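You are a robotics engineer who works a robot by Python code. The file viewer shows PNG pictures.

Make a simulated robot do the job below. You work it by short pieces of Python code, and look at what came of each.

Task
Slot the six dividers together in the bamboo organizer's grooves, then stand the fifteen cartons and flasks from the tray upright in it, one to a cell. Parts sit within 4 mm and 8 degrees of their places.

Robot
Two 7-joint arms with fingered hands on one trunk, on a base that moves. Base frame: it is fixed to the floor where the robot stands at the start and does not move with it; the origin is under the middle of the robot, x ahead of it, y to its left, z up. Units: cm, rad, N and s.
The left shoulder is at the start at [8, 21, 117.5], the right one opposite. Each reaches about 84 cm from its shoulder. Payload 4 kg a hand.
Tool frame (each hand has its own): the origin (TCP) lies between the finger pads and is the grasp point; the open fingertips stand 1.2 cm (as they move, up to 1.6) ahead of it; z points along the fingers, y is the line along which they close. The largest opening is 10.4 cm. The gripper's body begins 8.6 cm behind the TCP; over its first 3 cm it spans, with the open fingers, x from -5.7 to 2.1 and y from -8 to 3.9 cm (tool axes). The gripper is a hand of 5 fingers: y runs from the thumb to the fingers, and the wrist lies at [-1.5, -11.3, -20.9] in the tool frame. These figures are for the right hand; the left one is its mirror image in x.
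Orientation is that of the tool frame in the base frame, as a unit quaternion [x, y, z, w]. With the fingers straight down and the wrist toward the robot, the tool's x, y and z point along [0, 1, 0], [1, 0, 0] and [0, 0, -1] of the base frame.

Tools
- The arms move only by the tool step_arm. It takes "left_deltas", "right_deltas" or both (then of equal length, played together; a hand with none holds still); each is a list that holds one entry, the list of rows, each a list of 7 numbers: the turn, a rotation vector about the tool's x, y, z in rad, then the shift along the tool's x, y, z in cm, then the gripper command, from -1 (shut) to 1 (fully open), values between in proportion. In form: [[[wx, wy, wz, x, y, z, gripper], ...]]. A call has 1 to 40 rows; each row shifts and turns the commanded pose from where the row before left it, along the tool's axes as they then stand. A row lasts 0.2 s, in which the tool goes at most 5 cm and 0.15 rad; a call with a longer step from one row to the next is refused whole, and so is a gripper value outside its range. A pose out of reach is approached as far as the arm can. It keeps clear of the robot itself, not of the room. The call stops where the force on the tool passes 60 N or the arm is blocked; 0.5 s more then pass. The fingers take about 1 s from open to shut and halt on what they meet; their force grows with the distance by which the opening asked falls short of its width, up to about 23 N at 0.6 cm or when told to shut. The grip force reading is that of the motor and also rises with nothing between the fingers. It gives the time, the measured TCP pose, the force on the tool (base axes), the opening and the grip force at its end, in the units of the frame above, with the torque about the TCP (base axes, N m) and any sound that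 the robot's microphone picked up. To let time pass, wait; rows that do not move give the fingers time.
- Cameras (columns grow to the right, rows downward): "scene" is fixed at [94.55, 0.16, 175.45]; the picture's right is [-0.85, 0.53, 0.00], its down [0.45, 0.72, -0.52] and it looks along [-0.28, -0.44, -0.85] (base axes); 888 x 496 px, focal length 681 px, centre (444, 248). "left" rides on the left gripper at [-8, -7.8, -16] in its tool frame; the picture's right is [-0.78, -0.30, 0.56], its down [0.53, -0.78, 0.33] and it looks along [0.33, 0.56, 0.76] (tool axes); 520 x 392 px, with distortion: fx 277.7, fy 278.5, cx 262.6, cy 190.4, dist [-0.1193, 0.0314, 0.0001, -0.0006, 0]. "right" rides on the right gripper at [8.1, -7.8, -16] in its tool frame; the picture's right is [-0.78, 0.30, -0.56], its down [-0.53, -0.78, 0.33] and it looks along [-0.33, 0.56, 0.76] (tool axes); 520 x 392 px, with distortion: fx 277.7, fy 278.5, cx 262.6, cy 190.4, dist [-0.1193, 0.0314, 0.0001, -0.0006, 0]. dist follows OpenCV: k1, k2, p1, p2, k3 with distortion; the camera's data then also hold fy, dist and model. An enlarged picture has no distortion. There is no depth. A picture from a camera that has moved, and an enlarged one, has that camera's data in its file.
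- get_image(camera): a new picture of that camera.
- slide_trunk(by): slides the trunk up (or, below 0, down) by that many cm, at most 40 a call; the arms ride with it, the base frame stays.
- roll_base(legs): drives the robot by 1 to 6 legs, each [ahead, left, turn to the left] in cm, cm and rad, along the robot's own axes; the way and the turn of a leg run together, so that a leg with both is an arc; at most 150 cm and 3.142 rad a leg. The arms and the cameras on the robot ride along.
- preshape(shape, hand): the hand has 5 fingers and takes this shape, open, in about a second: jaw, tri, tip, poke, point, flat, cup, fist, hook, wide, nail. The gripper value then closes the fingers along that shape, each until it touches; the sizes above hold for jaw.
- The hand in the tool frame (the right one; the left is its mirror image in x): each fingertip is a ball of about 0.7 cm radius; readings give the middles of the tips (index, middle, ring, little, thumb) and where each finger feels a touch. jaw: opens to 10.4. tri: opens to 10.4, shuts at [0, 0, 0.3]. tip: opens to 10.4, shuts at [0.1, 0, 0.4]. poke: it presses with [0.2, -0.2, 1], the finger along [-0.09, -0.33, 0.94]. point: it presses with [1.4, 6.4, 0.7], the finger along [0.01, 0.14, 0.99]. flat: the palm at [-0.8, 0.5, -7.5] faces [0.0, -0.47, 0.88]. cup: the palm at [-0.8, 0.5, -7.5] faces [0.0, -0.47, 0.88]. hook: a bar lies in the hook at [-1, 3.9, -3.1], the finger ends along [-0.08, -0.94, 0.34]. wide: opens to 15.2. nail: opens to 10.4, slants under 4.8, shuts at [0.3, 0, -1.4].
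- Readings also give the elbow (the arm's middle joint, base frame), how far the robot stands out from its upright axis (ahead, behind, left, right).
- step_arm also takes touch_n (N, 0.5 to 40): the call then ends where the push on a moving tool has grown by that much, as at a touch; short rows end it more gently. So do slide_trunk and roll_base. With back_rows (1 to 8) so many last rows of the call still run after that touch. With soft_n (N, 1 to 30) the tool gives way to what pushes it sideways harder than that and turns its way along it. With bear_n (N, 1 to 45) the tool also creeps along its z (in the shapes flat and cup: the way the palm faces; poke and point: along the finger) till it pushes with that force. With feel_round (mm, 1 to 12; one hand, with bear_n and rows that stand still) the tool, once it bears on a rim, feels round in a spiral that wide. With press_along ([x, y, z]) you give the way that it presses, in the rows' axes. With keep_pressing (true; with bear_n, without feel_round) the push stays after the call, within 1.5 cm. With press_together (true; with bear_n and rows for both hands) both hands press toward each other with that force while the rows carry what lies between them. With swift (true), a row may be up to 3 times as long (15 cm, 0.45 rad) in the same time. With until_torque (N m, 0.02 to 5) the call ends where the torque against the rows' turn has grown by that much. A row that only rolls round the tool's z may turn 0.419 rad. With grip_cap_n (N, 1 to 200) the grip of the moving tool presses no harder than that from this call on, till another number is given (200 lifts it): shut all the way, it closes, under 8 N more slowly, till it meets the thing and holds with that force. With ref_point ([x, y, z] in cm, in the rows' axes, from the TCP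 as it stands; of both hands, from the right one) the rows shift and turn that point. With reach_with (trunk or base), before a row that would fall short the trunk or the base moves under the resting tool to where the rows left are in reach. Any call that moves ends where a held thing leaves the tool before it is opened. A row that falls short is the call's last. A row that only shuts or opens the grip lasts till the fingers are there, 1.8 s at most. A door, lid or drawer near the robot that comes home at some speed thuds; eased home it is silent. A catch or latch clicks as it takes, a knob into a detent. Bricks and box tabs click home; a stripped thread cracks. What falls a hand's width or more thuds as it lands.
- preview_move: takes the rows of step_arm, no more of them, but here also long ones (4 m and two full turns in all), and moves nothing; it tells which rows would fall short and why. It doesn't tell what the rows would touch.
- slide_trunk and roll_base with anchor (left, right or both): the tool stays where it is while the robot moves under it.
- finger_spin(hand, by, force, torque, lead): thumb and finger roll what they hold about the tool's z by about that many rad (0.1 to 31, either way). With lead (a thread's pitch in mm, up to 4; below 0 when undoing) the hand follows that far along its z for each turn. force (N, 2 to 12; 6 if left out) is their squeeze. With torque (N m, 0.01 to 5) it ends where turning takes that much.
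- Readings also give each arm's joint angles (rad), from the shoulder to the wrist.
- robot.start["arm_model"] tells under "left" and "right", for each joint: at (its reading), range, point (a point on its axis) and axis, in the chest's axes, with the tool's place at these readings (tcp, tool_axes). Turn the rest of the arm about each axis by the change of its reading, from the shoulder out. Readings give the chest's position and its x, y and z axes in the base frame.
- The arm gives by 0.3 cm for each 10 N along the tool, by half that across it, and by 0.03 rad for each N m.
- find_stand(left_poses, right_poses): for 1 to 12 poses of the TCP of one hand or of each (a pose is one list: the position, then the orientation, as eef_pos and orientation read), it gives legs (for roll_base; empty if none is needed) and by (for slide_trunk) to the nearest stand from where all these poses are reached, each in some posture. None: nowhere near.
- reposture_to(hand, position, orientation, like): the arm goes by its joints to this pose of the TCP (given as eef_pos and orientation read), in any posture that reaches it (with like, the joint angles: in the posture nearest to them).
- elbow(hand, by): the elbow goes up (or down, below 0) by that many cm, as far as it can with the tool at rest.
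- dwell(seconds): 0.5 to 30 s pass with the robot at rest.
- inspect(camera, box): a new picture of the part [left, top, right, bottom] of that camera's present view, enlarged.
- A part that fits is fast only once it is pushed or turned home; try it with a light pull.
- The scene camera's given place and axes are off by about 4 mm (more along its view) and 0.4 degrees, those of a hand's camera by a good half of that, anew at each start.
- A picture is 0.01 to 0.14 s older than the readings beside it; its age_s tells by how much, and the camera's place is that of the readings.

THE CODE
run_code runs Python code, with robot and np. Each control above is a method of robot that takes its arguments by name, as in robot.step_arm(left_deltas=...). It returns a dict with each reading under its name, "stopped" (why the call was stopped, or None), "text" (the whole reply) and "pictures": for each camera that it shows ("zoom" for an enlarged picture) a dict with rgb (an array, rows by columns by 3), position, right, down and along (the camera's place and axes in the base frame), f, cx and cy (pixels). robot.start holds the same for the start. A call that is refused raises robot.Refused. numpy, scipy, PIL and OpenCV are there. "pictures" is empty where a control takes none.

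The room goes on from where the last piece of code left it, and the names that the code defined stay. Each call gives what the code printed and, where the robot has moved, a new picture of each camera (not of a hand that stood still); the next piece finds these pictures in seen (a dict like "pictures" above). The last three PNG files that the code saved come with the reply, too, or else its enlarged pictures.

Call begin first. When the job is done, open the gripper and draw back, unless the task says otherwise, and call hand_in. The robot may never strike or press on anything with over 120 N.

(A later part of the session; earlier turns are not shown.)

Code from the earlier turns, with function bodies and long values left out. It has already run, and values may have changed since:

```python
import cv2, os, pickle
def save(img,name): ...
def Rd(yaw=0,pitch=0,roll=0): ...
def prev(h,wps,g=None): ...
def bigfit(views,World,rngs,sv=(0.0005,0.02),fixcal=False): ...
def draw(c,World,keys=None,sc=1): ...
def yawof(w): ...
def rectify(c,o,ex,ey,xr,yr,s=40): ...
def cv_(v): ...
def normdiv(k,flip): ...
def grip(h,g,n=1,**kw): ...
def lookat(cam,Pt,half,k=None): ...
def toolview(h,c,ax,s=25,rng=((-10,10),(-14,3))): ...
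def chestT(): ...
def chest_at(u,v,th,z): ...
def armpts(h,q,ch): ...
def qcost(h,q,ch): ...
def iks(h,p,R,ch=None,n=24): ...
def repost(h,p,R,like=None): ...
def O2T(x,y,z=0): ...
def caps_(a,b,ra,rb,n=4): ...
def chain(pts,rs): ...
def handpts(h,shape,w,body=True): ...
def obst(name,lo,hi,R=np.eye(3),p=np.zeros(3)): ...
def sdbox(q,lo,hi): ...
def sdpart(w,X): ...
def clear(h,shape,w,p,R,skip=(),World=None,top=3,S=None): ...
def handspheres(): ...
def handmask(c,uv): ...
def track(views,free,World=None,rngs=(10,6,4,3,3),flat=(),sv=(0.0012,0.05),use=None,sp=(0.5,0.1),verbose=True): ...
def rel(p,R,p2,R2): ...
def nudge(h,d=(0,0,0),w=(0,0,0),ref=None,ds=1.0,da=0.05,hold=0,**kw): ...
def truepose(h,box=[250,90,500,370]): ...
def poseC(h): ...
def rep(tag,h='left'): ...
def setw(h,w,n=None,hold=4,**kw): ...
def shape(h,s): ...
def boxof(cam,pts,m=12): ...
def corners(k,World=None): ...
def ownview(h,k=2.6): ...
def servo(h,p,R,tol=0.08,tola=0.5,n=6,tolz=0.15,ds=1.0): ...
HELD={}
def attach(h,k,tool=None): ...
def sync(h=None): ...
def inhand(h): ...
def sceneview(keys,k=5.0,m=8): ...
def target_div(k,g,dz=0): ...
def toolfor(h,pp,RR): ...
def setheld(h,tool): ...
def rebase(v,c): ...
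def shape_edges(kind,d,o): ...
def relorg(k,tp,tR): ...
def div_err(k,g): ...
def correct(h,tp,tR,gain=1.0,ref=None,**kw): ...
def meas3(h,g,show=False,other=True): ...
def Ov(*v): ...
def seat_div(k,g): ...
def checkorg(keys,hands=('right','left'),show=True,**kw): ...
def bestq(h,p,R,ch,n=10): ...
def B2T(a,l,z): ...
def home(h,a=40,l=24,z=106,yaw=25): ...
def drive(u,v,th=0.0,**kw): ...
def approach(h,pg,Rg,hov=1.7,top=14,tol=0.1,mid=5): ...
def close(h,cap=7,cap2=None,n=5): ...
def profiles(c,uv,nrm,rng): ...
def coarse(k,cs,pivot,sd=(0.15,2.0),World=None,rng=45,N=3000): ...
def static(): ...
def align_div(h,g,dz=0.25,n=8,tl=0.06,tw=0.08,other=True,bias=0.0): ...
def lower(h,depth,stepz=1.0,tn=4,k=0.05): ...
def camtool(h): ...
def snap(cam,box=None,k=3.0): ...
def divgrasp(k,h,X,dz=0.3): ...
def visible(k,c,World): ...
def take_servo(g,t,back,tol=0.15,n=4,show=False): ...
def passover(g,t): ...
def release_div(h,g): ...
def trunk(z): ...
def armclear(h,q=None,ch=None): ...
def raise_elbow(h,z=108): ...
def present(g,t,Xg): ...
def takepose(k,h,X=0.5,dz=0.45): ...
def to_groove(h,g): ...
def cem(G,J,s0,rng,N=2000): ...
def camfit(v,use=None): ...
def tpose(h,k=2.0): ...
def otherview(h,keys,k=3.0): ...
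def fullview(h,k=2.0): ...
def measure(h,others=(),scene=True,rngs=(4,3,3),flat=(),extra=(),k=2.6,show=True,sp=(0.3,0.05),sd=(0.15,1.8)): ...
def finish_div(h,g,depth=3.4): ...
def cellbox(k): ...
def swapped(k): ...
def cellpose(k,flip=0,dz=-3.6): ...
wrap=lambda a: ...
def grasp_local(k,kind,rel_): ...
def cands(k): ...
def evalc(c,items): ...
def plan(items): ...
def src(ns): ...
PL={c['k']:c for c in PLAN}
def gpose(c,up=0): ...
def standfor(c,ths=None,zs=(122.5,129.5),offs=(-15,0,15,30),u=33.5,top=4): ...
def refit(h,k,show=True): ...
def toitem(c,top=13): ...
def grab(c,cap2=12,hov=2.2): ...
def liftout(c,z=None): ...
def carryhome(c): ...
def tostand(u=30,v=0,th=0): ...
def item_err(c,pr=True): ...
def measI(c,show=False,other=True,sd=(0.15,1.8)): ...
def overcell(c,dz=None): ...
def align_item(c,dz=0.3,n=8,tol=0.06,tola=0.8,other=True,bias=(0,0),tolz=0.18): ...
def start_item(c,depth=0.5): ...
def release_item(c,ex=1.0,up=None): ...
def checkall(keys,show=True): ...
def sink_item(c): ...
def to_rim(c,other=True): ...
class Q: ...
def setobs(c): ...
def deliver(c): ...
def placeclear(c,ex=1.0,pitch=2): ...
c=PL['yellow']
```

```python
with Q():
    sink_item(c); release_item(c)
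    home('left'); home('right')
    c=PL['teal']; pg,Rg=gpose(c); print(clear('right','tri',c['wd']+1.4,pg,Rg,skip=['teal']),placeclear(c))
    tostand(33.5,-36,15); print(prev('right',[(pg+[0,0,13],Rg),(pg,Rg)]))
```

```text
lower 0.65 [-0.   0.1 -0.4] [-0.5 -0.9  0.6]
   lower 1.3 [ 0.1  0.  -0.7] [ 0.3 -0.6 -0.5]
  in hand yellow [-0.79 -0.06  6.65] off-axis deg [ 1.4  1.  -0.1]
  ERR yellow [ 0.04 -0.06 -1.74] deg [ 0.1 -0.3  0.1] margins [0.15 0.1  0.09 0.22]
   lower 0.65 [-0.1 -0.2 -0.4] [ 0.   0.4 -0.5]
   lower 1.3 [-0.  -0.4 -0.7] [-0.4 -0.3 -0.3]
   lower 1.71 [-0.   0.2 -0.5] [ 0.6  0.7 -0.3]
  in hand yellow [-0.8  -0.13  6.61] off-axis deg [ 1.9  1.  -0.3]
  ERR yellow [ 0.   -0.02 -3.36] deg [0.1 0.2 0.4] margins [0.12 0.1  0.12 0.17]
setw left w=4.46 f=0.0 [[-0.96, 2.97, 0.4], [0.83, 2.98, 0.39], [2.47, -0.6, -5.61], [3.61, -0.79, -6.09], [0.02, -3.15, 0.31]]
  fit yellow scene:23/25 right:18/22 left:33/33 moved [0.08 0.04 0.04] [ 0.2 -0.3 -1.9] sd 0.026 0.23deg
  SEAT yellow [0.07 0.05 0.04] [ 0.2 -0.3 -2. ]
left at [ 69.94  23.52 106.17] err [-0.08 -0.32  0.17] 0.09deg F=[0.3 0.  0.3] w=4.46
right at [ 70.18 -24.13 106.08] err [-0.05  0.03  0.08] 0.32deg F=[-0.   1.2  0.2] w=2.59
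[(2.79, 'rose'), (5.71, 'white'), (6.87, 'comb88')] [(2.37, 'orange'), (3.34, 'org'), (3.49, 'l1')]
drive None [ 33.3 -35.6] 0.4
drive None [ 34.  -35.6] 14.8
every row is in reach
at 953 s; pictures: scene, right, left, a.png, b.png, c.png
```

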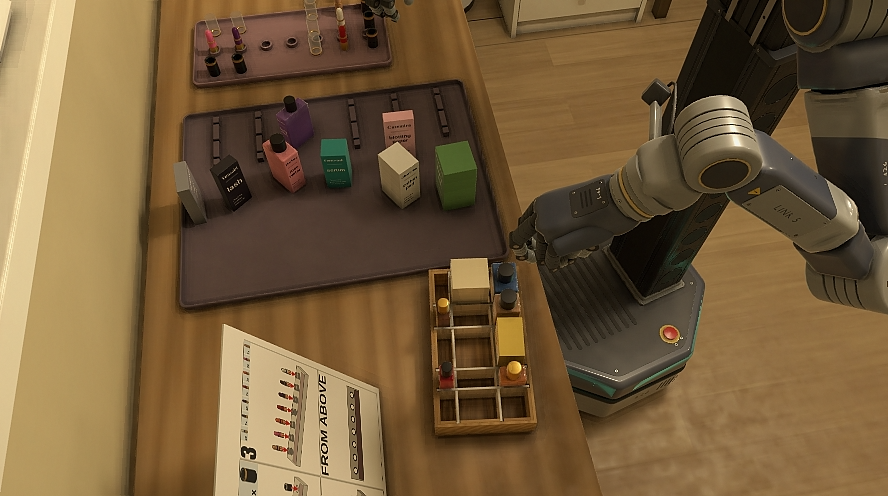

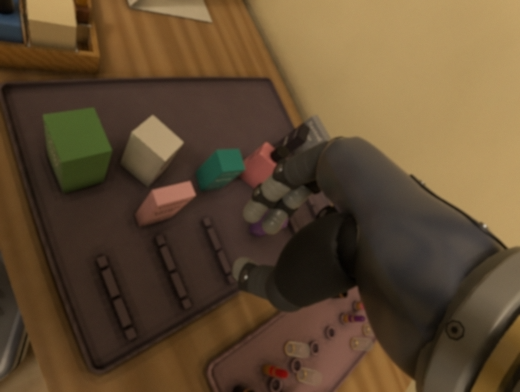

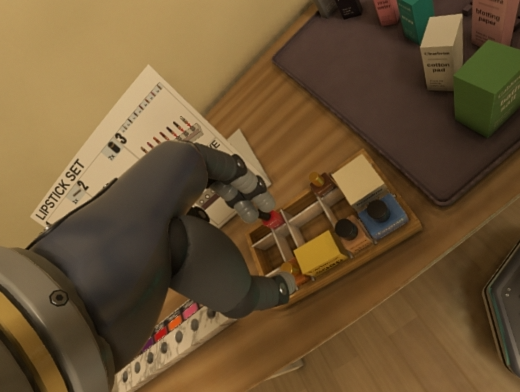

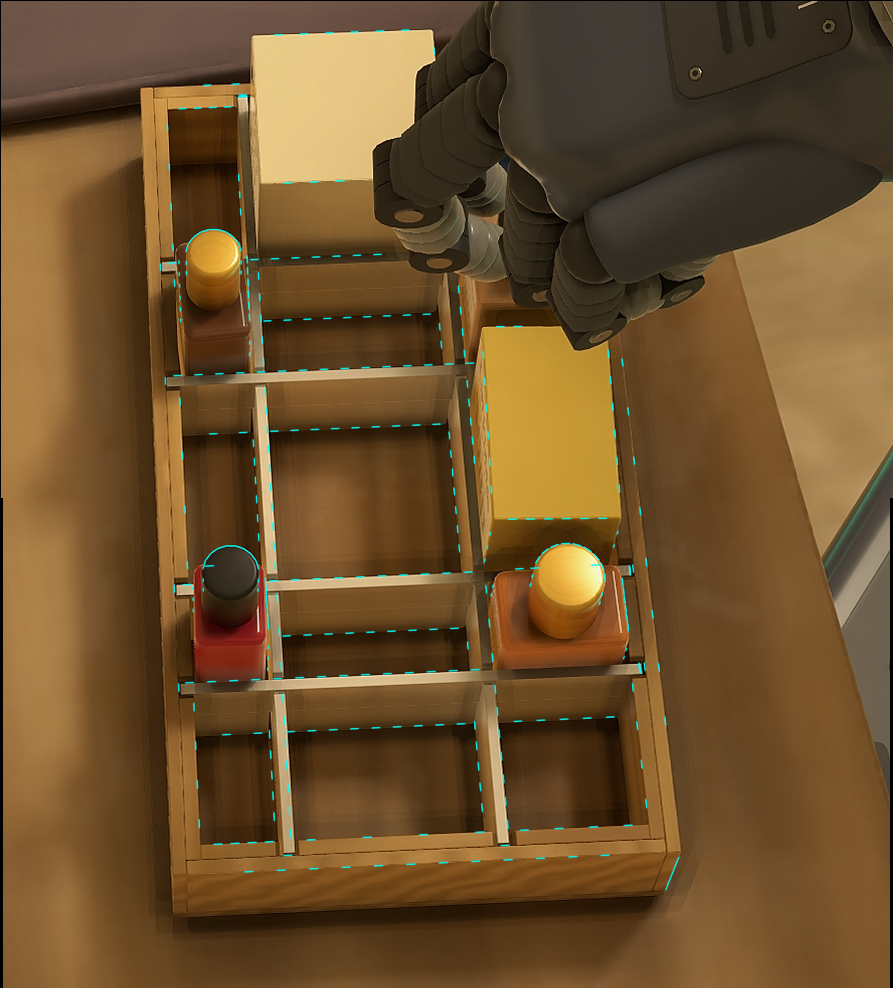

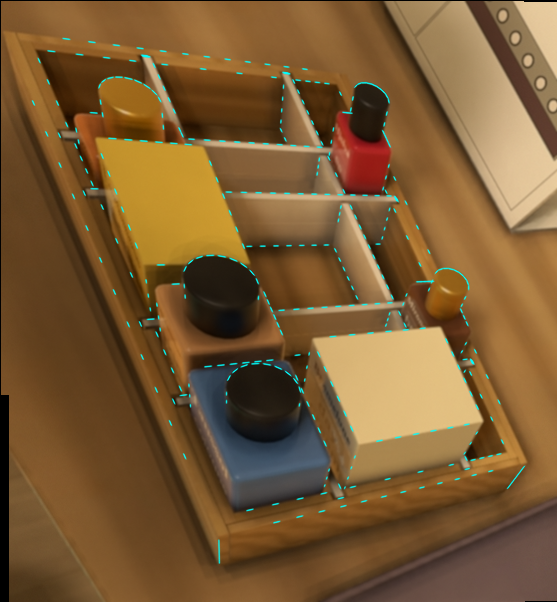

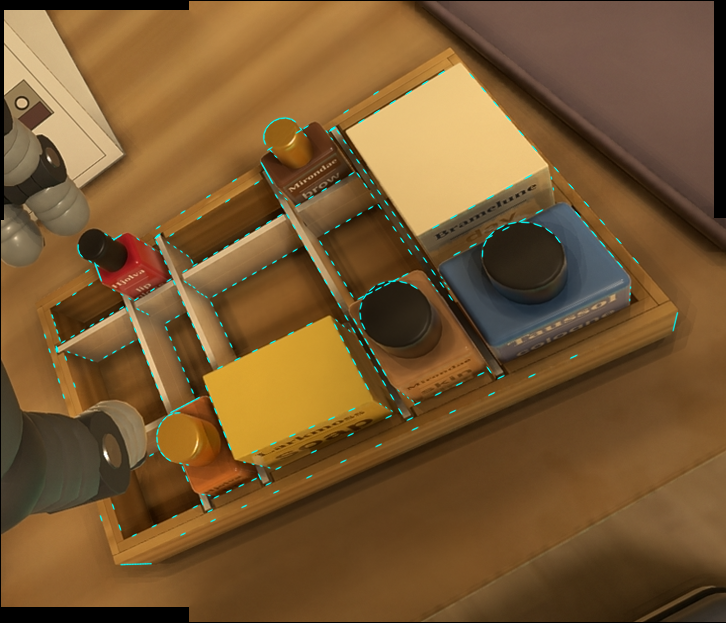

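```python
def okgrip(c):
    k,pr,Rr=HELD[c['h']]; tilt=np.degrees(np.arccos(-Rr[2,2]))
    assert tilt<7 and abs(pr[2]-c['z'])<0.4,(tilt,pr)
with Q():
    toitem(c); assert armclear('right')[0]>5; grab(c); okgrip(c)
    liftout(c); carryhome(c); tostand(30,6); deliver(c)
```

```text
setw right w=4.82 f=0.1 [[0.89, 3.14, 0.44], [-0.81, 3.1, 0.36], [-2.45, -0.73, -5.57], [-3.52, -0.79, -6.15], [0.01, -3.23, 0.27]]
right at [ 91.92 -37.3  101.78] err [ 0.2  -0.19  0.28] 0.13deg F=[-0.   0.6  0.1] w=4.82
{'left': array([ 33.,   7., 108.]), 'right': array([ 68., -67., 113.])} (11.14, 'shelf')
{'left': array([ 33.,   7., 108.]), 'right': array([ 67., -66., 111.])} (10.67, 'lipsticks')
servo right 2 err [ 0.01 -0.04 -0.03] [0.36 0.09 0.31]
at grasp [ 0.008  0.202 -0.146] [0.34 0.13 0.26] [0.0, -0.12, -0.28]
at grasp [ 0.084  0.043 -0.001] [0.35 0.1  0.26]
closed right w=2.88 f=11.9 touch [[0.88, 1.73, 0.4], [-0.82, 1.79, 0.43], None, None, [0.02, -1.97, 0.3]] F [-0.02, -0.27, -0.05]
  in hand teal [ 0.03 -0.4   7.9 ] off-axis deg [ 2.  -0.2 -0.4]
  moved by closing [ 0.011 -0.028  0.005] [ 0.29 -0.11  0.65]
  F [-0.19, -0.04, -0.76] 2.85
  in hand teal [ 0.03 -0.36  7.92] off-axis deg [ 1.5 -0.4  0.6]
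  lifted [-0.086 -0.053  1.613] [ 0.78 -0.4  -0.37]
right at [ 78.82 -48.91 106.23] err [ 0.06 -0.26  0.23] 0.49deg F=[-0.8 -0.5 -0.5] w=2.90
drive None [ 33.  -35.9] 0.0
drive None [30.9  5.5] 0.3
left at [ 72.09  33.41 103.12] err [0.09 0.29 0.12] 0.23deg F=[-0.2  0.9  0.4] w=4.46
right at [ 71.87   7.97 102.55] err [-0.01 -0.05  0.13] 0.27deg F=[-0.9 -0.6 -0.5] w=2.90
right at [71.84  7.83 99.17] err [-0.04 -0.18 -0.24] 0.28deg F=[-0.5 -0.4 -0.7] w=2.90
{'left': array([ 39.,  47., 107.]), 'right': array([ 58., -19., 107.])} (15.89, 'blue') [0.108, 0.721, -1.281, 1.861, 0.047, -1.88, 1.314]
  in hand teal [-0.05 -0.37  8.03] off-axis deg [ 2.2 -0.5 -0.1]
  ERR teal [-0.11 -0.24  6.92] deg [-0.1  0.7  0.5] margins [-0.01  0.22 -0.14  0.33]
  in hand teal [-0.04 -0.38  8.  ] off-axis deg [ 2.  -0.5 -0.2]
  ERR teal [0.11 0.25 6.12] deg [ 0.  -0.1 -0. ] margins [ 0.24  0.02  0.36 -0.13]
  in hand teal [-0.06 -0.37  8.02] off-axis deg [ 2.1 -0.6 -0.1]
  ERR teal [0.08 0.05 6.13] deg [-0.2 -0.1 -0. ] margins [0.21 0.05 0.16 0.06]
  in hand teal [-0.05 -0.38  8.01] off-axis deg [ 2.2 -0.5  0. ]
  ERR teal [-0.02  0.02  3.91] deg [ 0.  -0.1 -0.2] margins [0.1  0.14 0.13 0.09]
  in hand teal [-0.04 -0.39  7.99] off-axis deg [ 2.2 -0.5  0.1]
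  ERR teal [0.1  0.02 1.65] deg [-0.  -0.1 -0.2] margins [0.22 0.02 0.13 0.08]
  in hand teal [-0.04 -0.39  7.99] off-axis deg [ 2.1 -0.6  0.1]
  ERR teal [0.06 0.06 0.39] deg [ 0.1 -0.2 -0.2] margins [0.18 0.07 0.17 0.05]
aligned True
  F [-0.08  0.19 -0.59]
  fit teal right:29/30 scene:24/25 left:29/32 moved [-0.02 -0.    0.  ] [-0.1  0.  -0.2] sd 0.013 0.13deg
  fit org right:55/70 scene:60/64 left:82/92 moved [-0. -0.  0.] [ 0. -0.  0.] sd 0.003 0.02deg
  in hand teal [-0.06 -0.38  8.  ] off-axis deg [ 2.1 -0.7  0.1]
  ERR teal [-0.05  0.03 -0.43] deg [-0.1 -0.2 -0.3] margins [0.07 0.17 0.14 0.07]
at 991 s; pictures: scene, right, left, a.png, b.png, c.png
```

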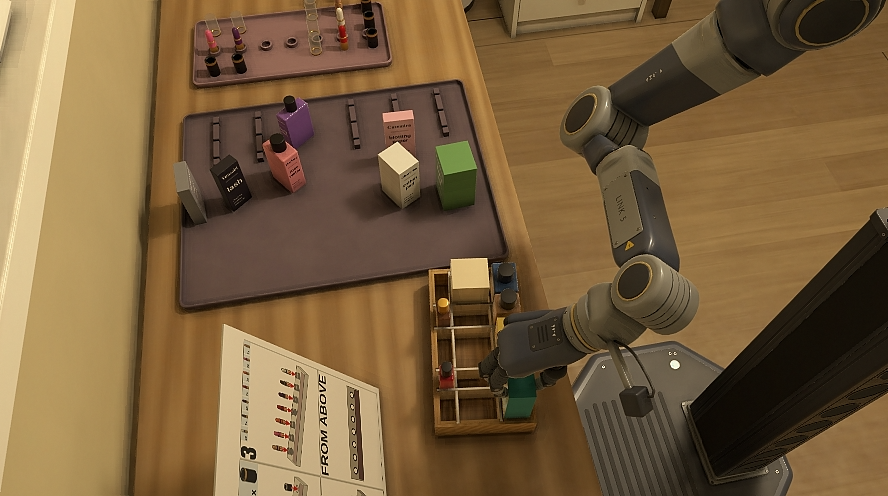

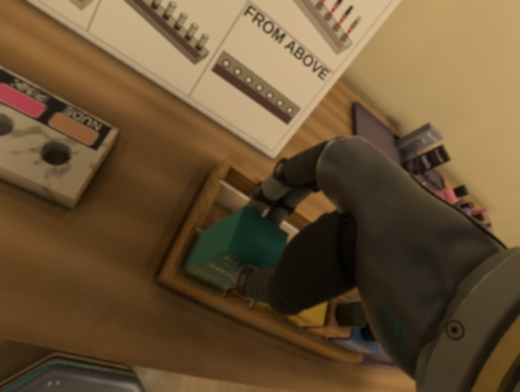

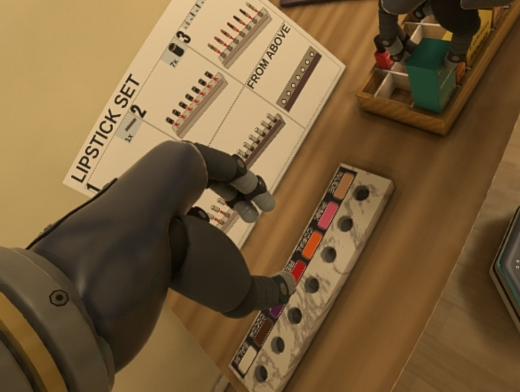

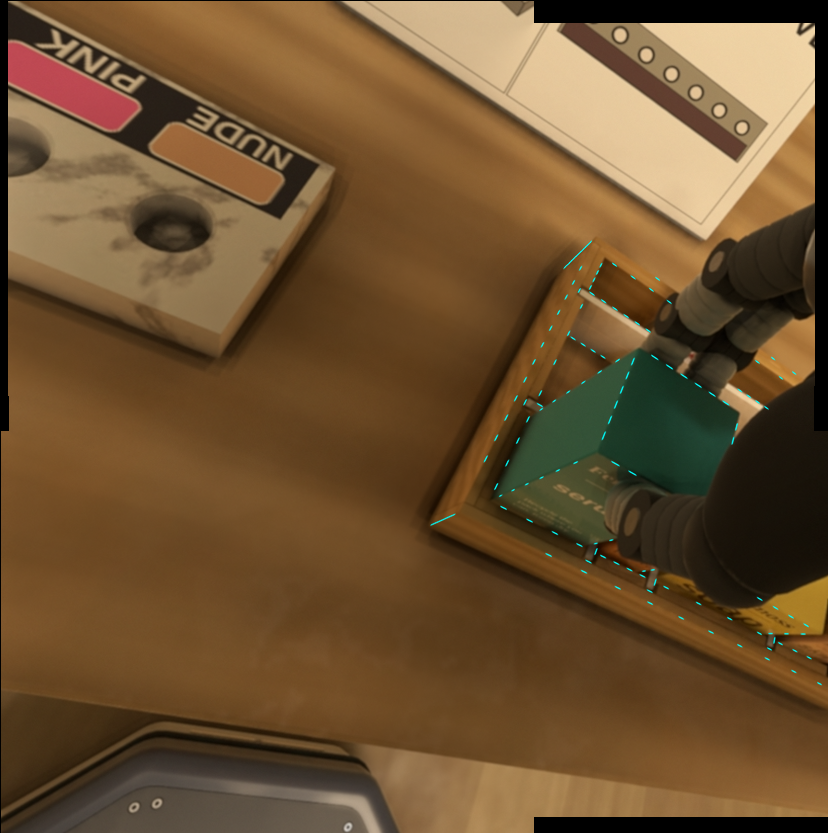

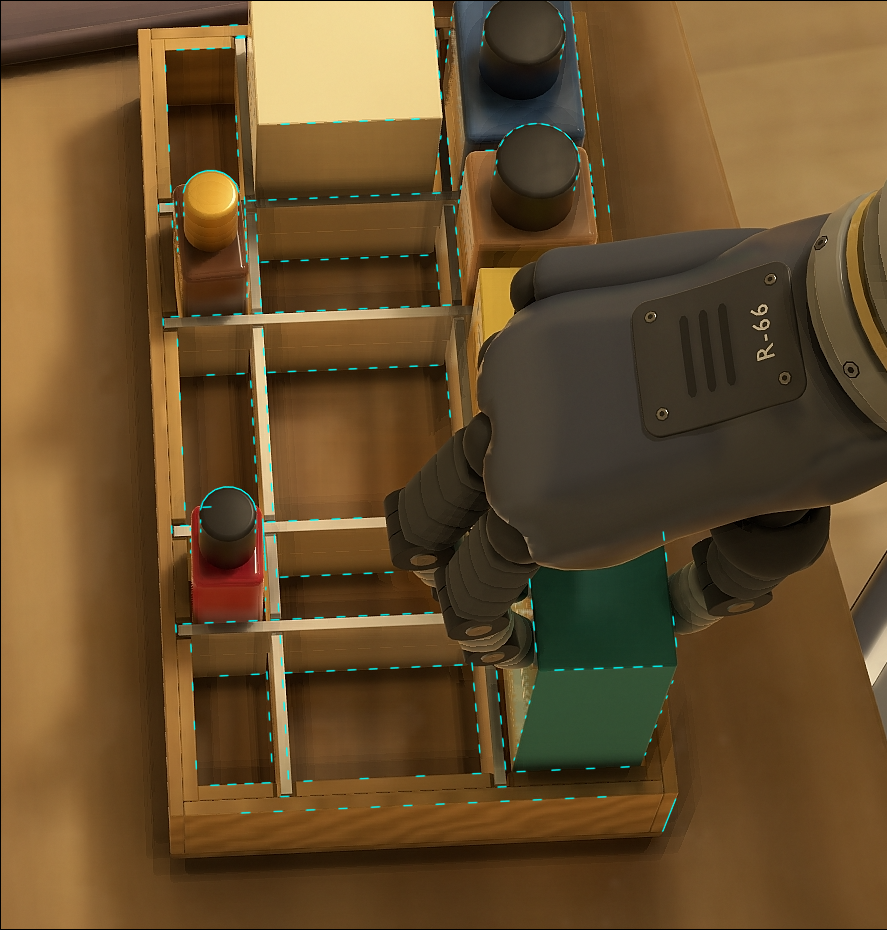

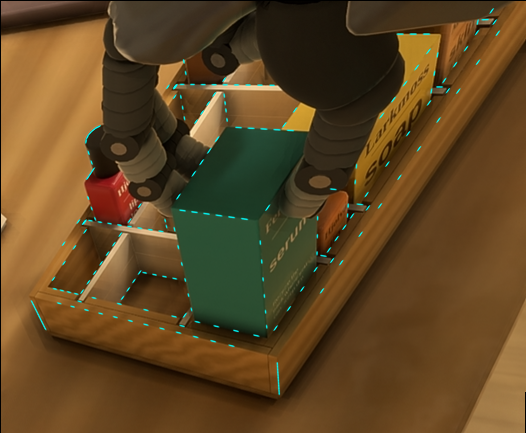

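```python
with Q():
    sink_item(c); release_item(c)
    home('left'); home('right')
for k in ['black','grey','rose','purple']:
    c=PL[k]; pg,Rg=gpose(c); print(k,c['h'],clear(c['h'],'tri',c['wd']+1.4,pg,Rg,skip=[k]),placeclear(c)); standfor(c,top=3)
```

```text
lower 0.65 [-0.3  0.3 -0.6] [-0.5 -1.  -0.7]
   lower 1.3 [ 0.1  0.2 -0.5] [ 0.5  0.1 -1.2]
  in hand teal [ 0.04 -0.41  7.98] off-axis deg [1.9 0.4 0.1]
  ERR teal [-0.1   0.07 -1.64] deg [ 0.9 -0.2 -0.2] margins [0.01 0.23 0.15 0.06]
   lower 0.65 [ 0.1 -0.2 -0.2] [ 0.9  0.  -0.6]
   lower 1.3 [-0.  -0.2 -0.3] [-0.1 -0.4 -1.2]
   lower 1.81 [-0.1 -0.4  0.2] [-0.2 -0.1 -0.5]
  in hand teal [-0.03 -0.32  8.02] off-axis deg [ 1.3 -0.4  0.8]
  ERR teal [ 0.11  0.06 -3.55] deg [ 0.1 -0.9 -0.8] margins [0.16 0.05 0.14 0.04]
setw right w=4.39 f=0.0 [[1.0, 3.03, 0.43], [-0.96, 3.04, 0.38], [-2.5, -0.77, -5.59], [-3.57, -0.79, -6.21], [-0.04, -3.14, 0.26]]
  fit teal scene:27/32 right:29/36 left:33/36 moved [0.1  0.07 0.03] [ 0.3 -0.2 -0.3] sd 0.022 0.17deg
  SEAT teal [0.09 0.09 0.03] [ 0.3 -0.2 -0.3]
left at [ 70.7   29.8  106.08] err [-0.04  0.11  0.08] 0.16deg F=[-0.1 -0.7  0.4] w=4.46
right at [ 71.17 -18.67 105.64] err [ 0.21 -0.37 -0.36] 0.28deg F=[-0.3  1.2 -0.3] w=4.39
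black left [(2.2, 'grey'), (6.14, 'rose'), (8.37, 'table')] [(2.08, 'red'), (4.1, 'teal'), (4.75, 'l2')]
   0.64 33.5 -27.0 -40 129.5 [ 75. -33. 119.] (17.08, 'wall') [ 0.09  1.22  1.67  0.79 -0.67 -1.05 -1.43]
   0.57 33.5 -42.0 -40 122.5 [ 74. -21. 103.] (7.55, 'green') [ 1.08  0.91 -0.58  0.97  0.95 -1.29 -0.82]
   0.56 33.5 -48.0 -20 122.5 [ 73. -25. 106.] (9.69, 'green') [ 0.54  1.06 -0.28  0.6   0.81 -1.25 -1.01]
grey right [(0.53, 'black'), (3.27, 'wall'), (7.76, 'table')] [(2.87, 'red'), (3.05, 'brown'), (4.16, 'l2')]
   0.74 33.5 -35.0 40 122.5 [ 79. -55. 111.] (11.94, 'lipsticks') [ 0.94  1.18 -1.28  0.83  0.76 -0.9   0.54]
   0.67 33.5 -20.0 40 122.5 [ 75. -38. 103.] (6.2, 'pink') [ 0.97  0.92 -0.34  0.85  0.37 -1.06 -0.15]
   0.66 33.5 -20.0 40 129.5 [ 74. -38. 109.] (11.95, 'pink') [ 0.96  0.88 -0.38  0.69  0.41 -0.86 -0.19]
rose left [(3.3, 'purple'), (4.85, 'black'), (9.41, 'table')] [(1.17, 'tint'), (1.51, 'brown'), (1.61, 'cream')]
   0.76 33.5 -13.0 -40 129.5 [ 72. -11. 108.] (12.23, 'blue') [ 0.25  0.83 -0.15  0.79  0.55 -1.09 -0.74]
   0.7 33.5 -13.0 -40 122.5 [ 78.  -5. 105.] (10.29, 'brown') [ 0.53  1.01 -0.81  0.93  0.94 -1.1  -0.45]
   0.56 33.5 -19.0 -20 122.5 [ 68. -22. 112.] (15.72, 'green') [-0.39  1.24  1.15  0.6  -0.43 -1.18 -1.14]
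purple right [(2.84, 'rose'), (8.8, 'black'), (8.84, 'table')] [(1.39, 'red'), (1.94, 'teal'), (2.71, 'orange')]
   0.85 33.5 -44.0 0 129.5 [ 63. -70. 109.] (8.97, 'lipsticks') [ 0.17  0.88 -0.84  0.88  0.81 -0.91 -0.32]
   0.8 33.5 -48.0 20 122.5 [ 67. -73. 101.] (1.39, 'lipsticks') [ 0.69  0.81 -0.93  1.36  0.71 -1.17 -0.09]
   0.8 33.5 -63.0 20 122.5 [ 71. -78. 103.] (2.33, 'lipsticks') [ 0.23  0.92 -0.83  1.08  0.54 -1.09  0.16]
at 1009 s; pictures: scene, right, left, a.png, b.png, c.png
```

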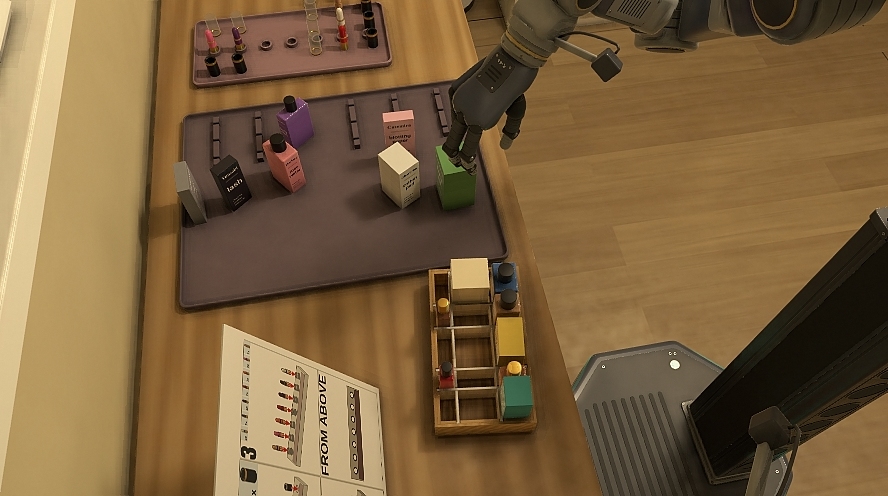

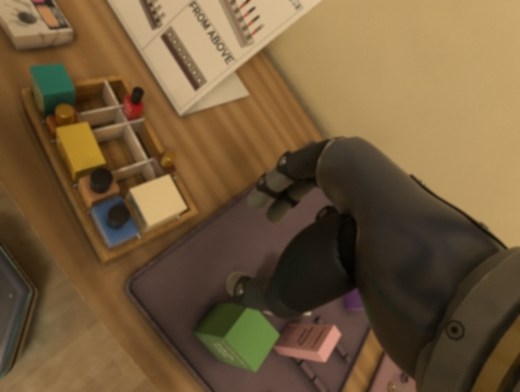

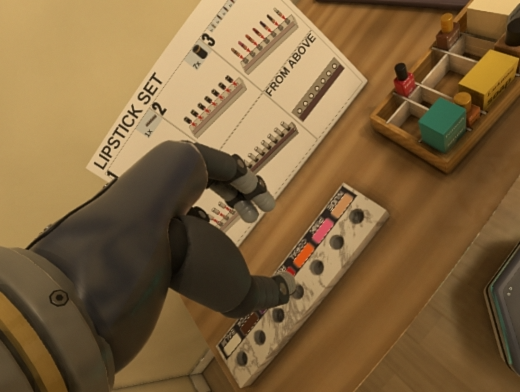

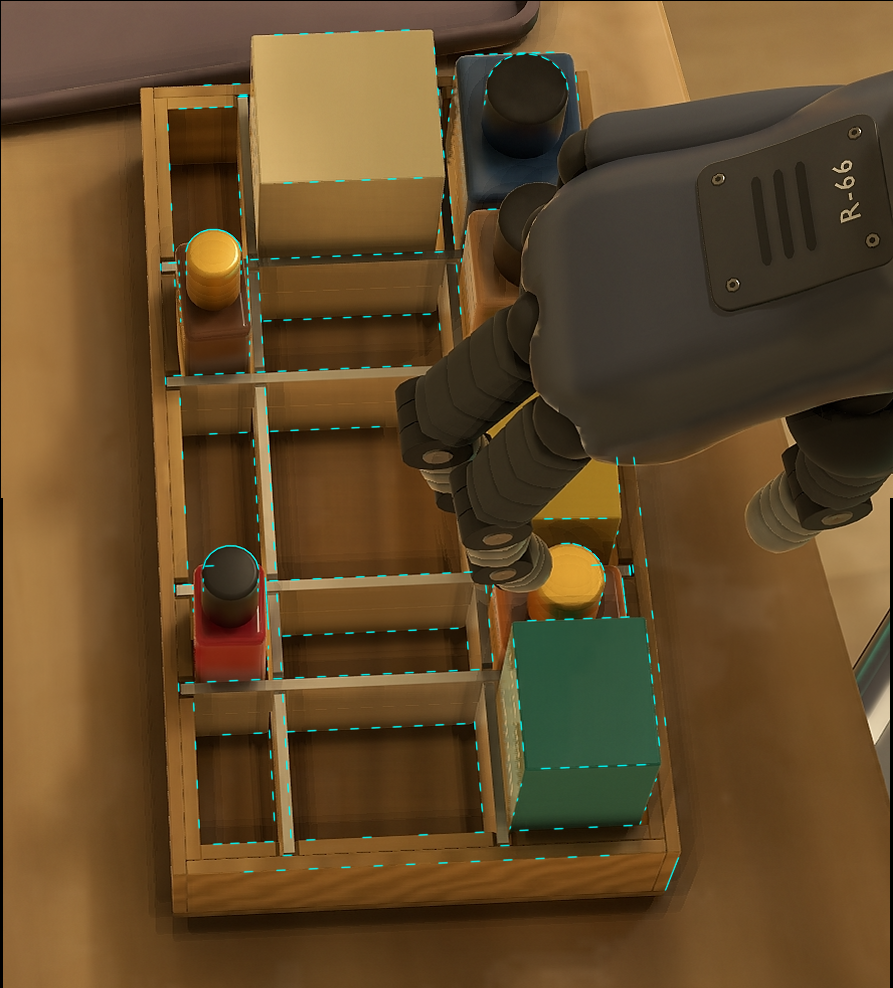

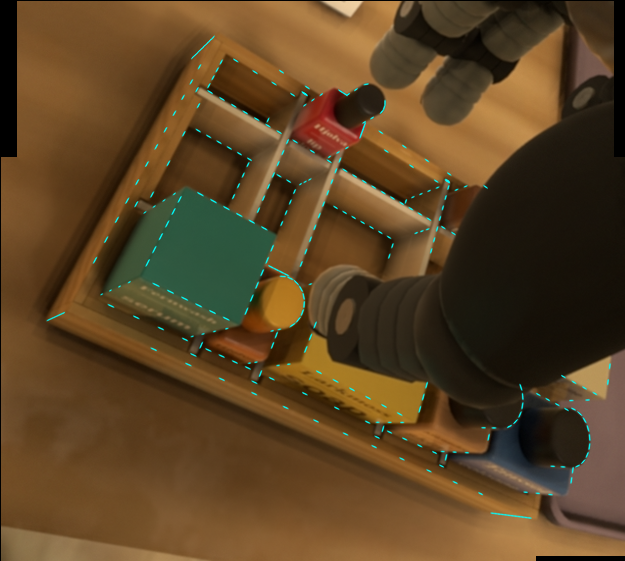

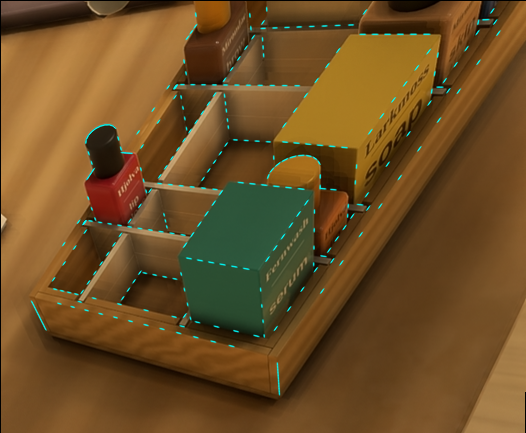

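```python
c=PL['black']
with Q():
    tostand(33.5,-34,-42); pg,Rg=gpose(c); print(prev('left',[(pg+[0,0,12],Rg),(pg,Rg)]))
    raise_elbow('left',110); toitem(c,top=12); assert armclear('left')[0]>5; grab(c); okgrip(c)
```

```text
drive None [ 33.  -34.3] 0.1
drive None [ 32.7 -34.4] -42.7
every row is in reach
elbow None [ 69.  -9. 110.] (13.41, 'tint')
setw left w=3.26 f=0.0 [[-0.86, 2.33, 0.4], [0.83, 2.29, 0.39], [2.47, -0.6, -5.61], [3.61, -0.79, -6.09], [0.04, -2.42, 0.3]]
left at [109.06 -35.34 101.97] err [0.12 0.04 0.08] 0.39deg F=[ 0.1  0.4 -0.4] w=3.23
{'left': array([ 76., -12., 116.]), 'right': array([ 12., -72., 108.])} (7.26, 'shelf')
{'left': array([ 76., -13., 113.]), 'right': array([ 12., -72., 108.])} (12.44, 'shelf')
servo left 1 err [-0.01  0.06  0.1 ] [-0.04  0.03  0.48]
at grasp [0.024 0.028 0.054] [ 0.07 -0.06  0.43] [-0.26, -0.17, -0.11]
closed left w=1.30 f=12.2 touch [[-0.81, 0.88, 0.41], [0.93, 0.78, 0.4], None, None, [0.03, -1.11, 0.31]] F [0.03, -0.18, 0.61]
  in hand black [-0.02 -0.3   9.29] off-axis deg [ 1.9 -0.1 -1.6]
  moved by closing [-0.01  -0.003  0.014] [-0.18  0.11  2.12]
  F [0.07, 0.3, -0.29] 1.3
  fit black left:28/36 scene:37/40 moved [-0.    0.01  0.03] [0.1 0.  0. ] sd 0.015 0.21deg
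  in hand black [-0.06 -0.28  9.35] off-axis deg [ 1.9 -0.2 -1.3]
  lifted [-0.003 -0.055  1.295] [-0.29  0.11  1.76]
at 1029 s; pictures: scene, right, left, a.png, b.png
```

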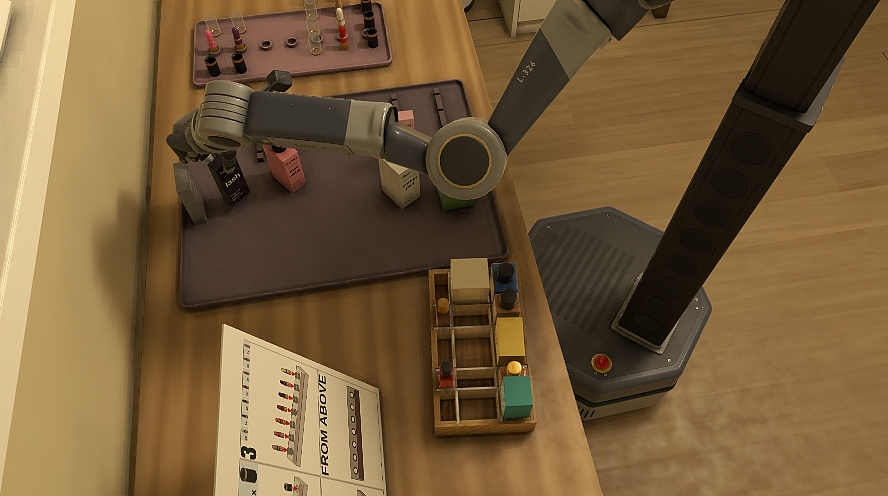

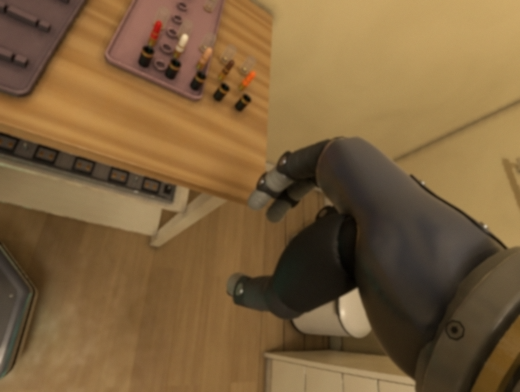

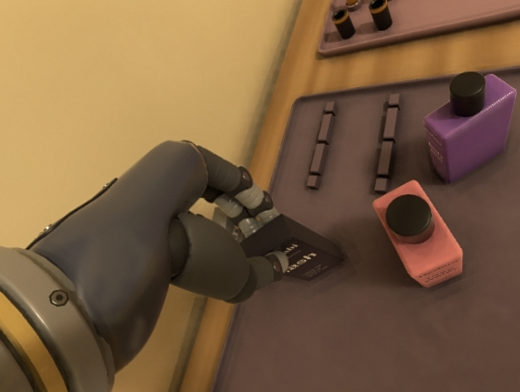

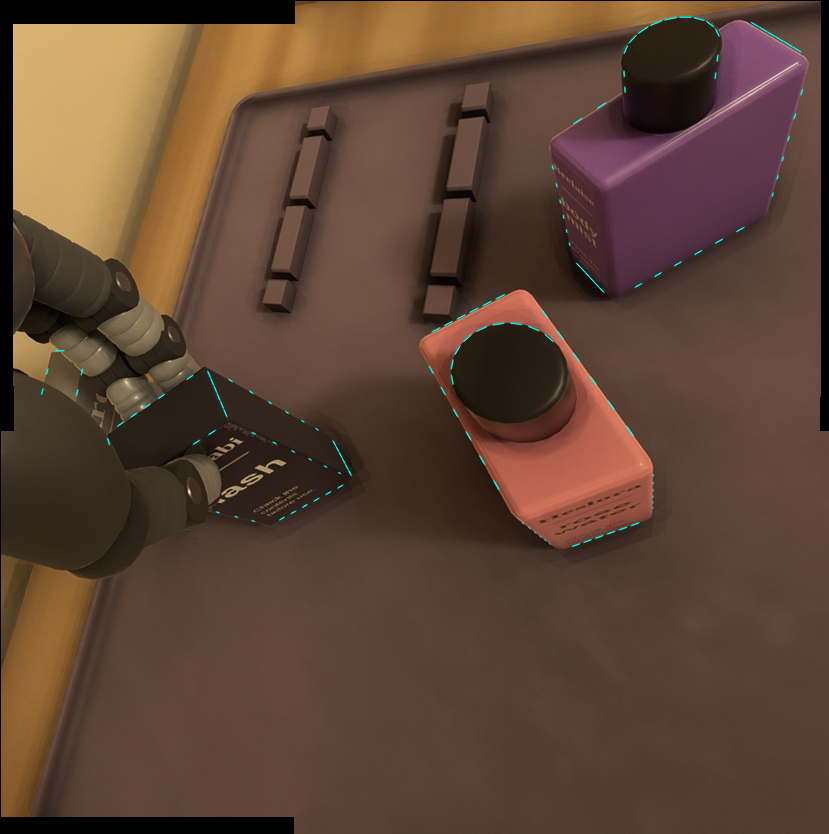

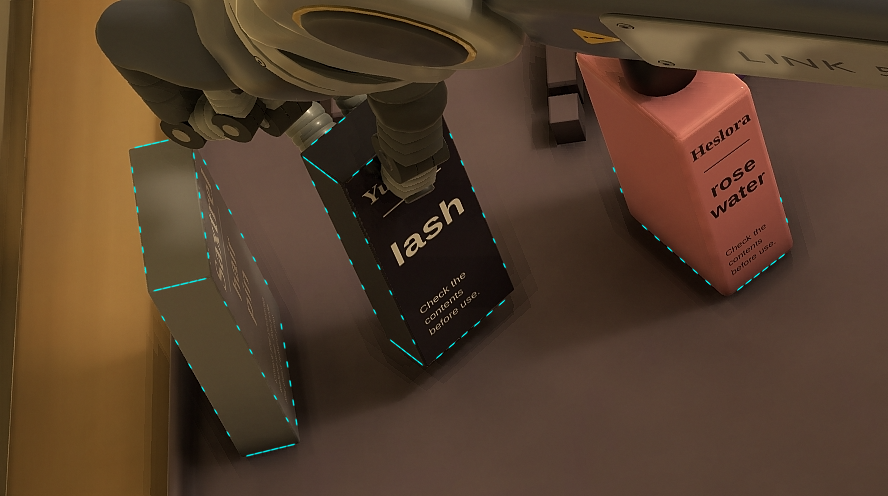

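```python
a=robot.start['pictures']['scene']['rgb']; b=robot.get_image(camera='scene')['pictures']['scene']['rgb']
cr=lambda im: cv2.resize(im[300:496,190:420],None,fx=3,fy=3,interpolation=cv2.INTER_CUBIC)
save(np.hstack([cr(a),cr(b)]),'a.png')
save(np.clip(np.abs(a.astype(int)-b.astype(int))*3,0,255),'b.png')
```

```text
at 1029 s; pictures: a.png, b.png
```

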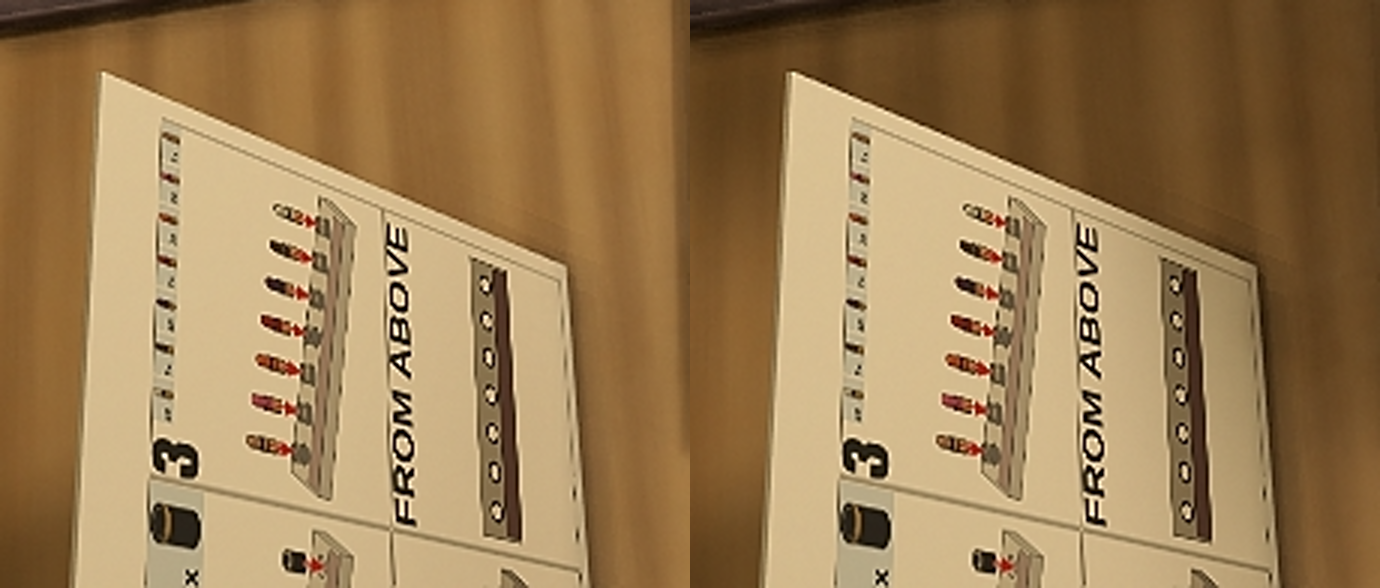

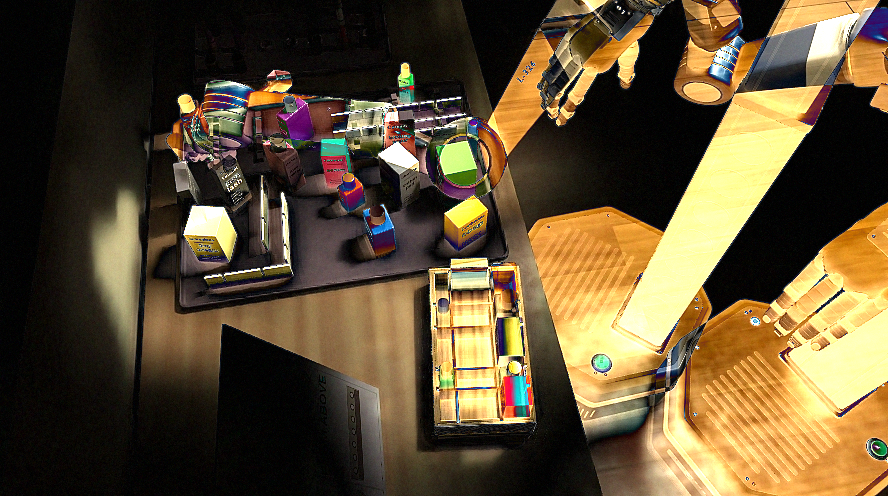

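```python
with Q():
    liftout(c,93.5); carryhome(c); tostand(30,2); deliver(c)
```

```text
left at [ 78.13 -43.74 106.17] err [-0.24  0.08  0.17] 0.38deg F=[ 0.  -0.1  0. ] w=1.30
drive None [ 33.3 -34.2] -0.1
drive None [29.1  1.3] 0.2
right at [ 72.03 -26.71 103.07] err [0.03 0.29 0.07] 0.40deg F=[-0.6  0.5 -0.5] w=4.39
left at [ 80.76   6.91 103.62] err [-0.08 -0.03 -0.23] 0.32deg F=[-0.6  1.   0. ] w=1.24
left at [ 80.89   6.99 100.74] err [ 0.05  0.06 -0.1 ] 0.33deg F=[-0.3  0.7 -1. ] w=1.22
{'left': array([ 56.,  35., 110.]), 'right': array([ 38., -40., 108.])} (24.22, 'holder') [0.508, 0.876, -1.283, 1.773, 0.393, -1.459, 0.817]
  in hand black [-0.04 -0.37  9.36] off-axis deg [ 2.4 -0.1 -0.5]
  ERR black [-0.16  0.09  7.1 ] deg [-0.1  0.4 -0.9] margins [-0.05  0.27  0.21  0.02]
  in hand black [-0.03 -0.37  9.35] off-axis deg [ 2.4  0.1 -0.5]
  ERR black [-0.04 -0.07  6.38] deg [ 0.1 -0.  -0.4] margins [0.09 0.17 0.06 0.19]
  in hand black [-0.05 -0.36  9.39] off-axis deg [ 2.5 -0.1 -0.2]
  ERR black [ 0.04 -0.    4.32] deg [-0.1  0.1 -0.6] margins [0.16 0.08 0.11 0.12]
  in hand black [-0.11 -0.24  9.35] off-axis deg [ 1.5 -0.3 -2.3]
  ERR black [ 0.14 -0.14  2.13] deg [-0.3 -0.9  1.4] margins [ 0.23 -0.04 -0.03  0.25]
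  in hand black [-0.23 -0.28  9.44] off-axis deg [ 2.  -1.4 -0.6]
  ERR black [0.03 0.02 0.4 ] deg [-1.4 -0.5 -0.3] margins [0.16 0.1  0.14 0.11]
  in hand black [-0.23 -0.28  9.42] off-axis deg [ 2.  -1.3 -0.6]
  ERR black [0.05 0.02 0.34] deg [-0.4 -0.5  0.2] margins [0.18 0.09 0.15 0.1 ]
aligned True
  F [ 0.22 -0.02 -0.56]
  fit black left:25/28 scene:3/3 right:9/11 moved [-0.06 -0.07  0.03] [-0.3  0.3 -0.1] sd 0.046 0.31deg
  fit org left:37/39 scene:55/57 right:98/110 moved [ 0.  0. -0.] [-0. -0.  0.] sd 0.003 0.02deg
  in hand black [-0.1  -0.26  9.37] off-axis deg [ 1.7 -0.5 -2. ]
  ERR black [ 0.02  0.07 -0.46] deg [ 0.5 -0.8  1.6] margins [0.1  0.08 0.17 0.04]
at 1052 s; pictures: scene, right, left, a.png, b.png, c.png
```

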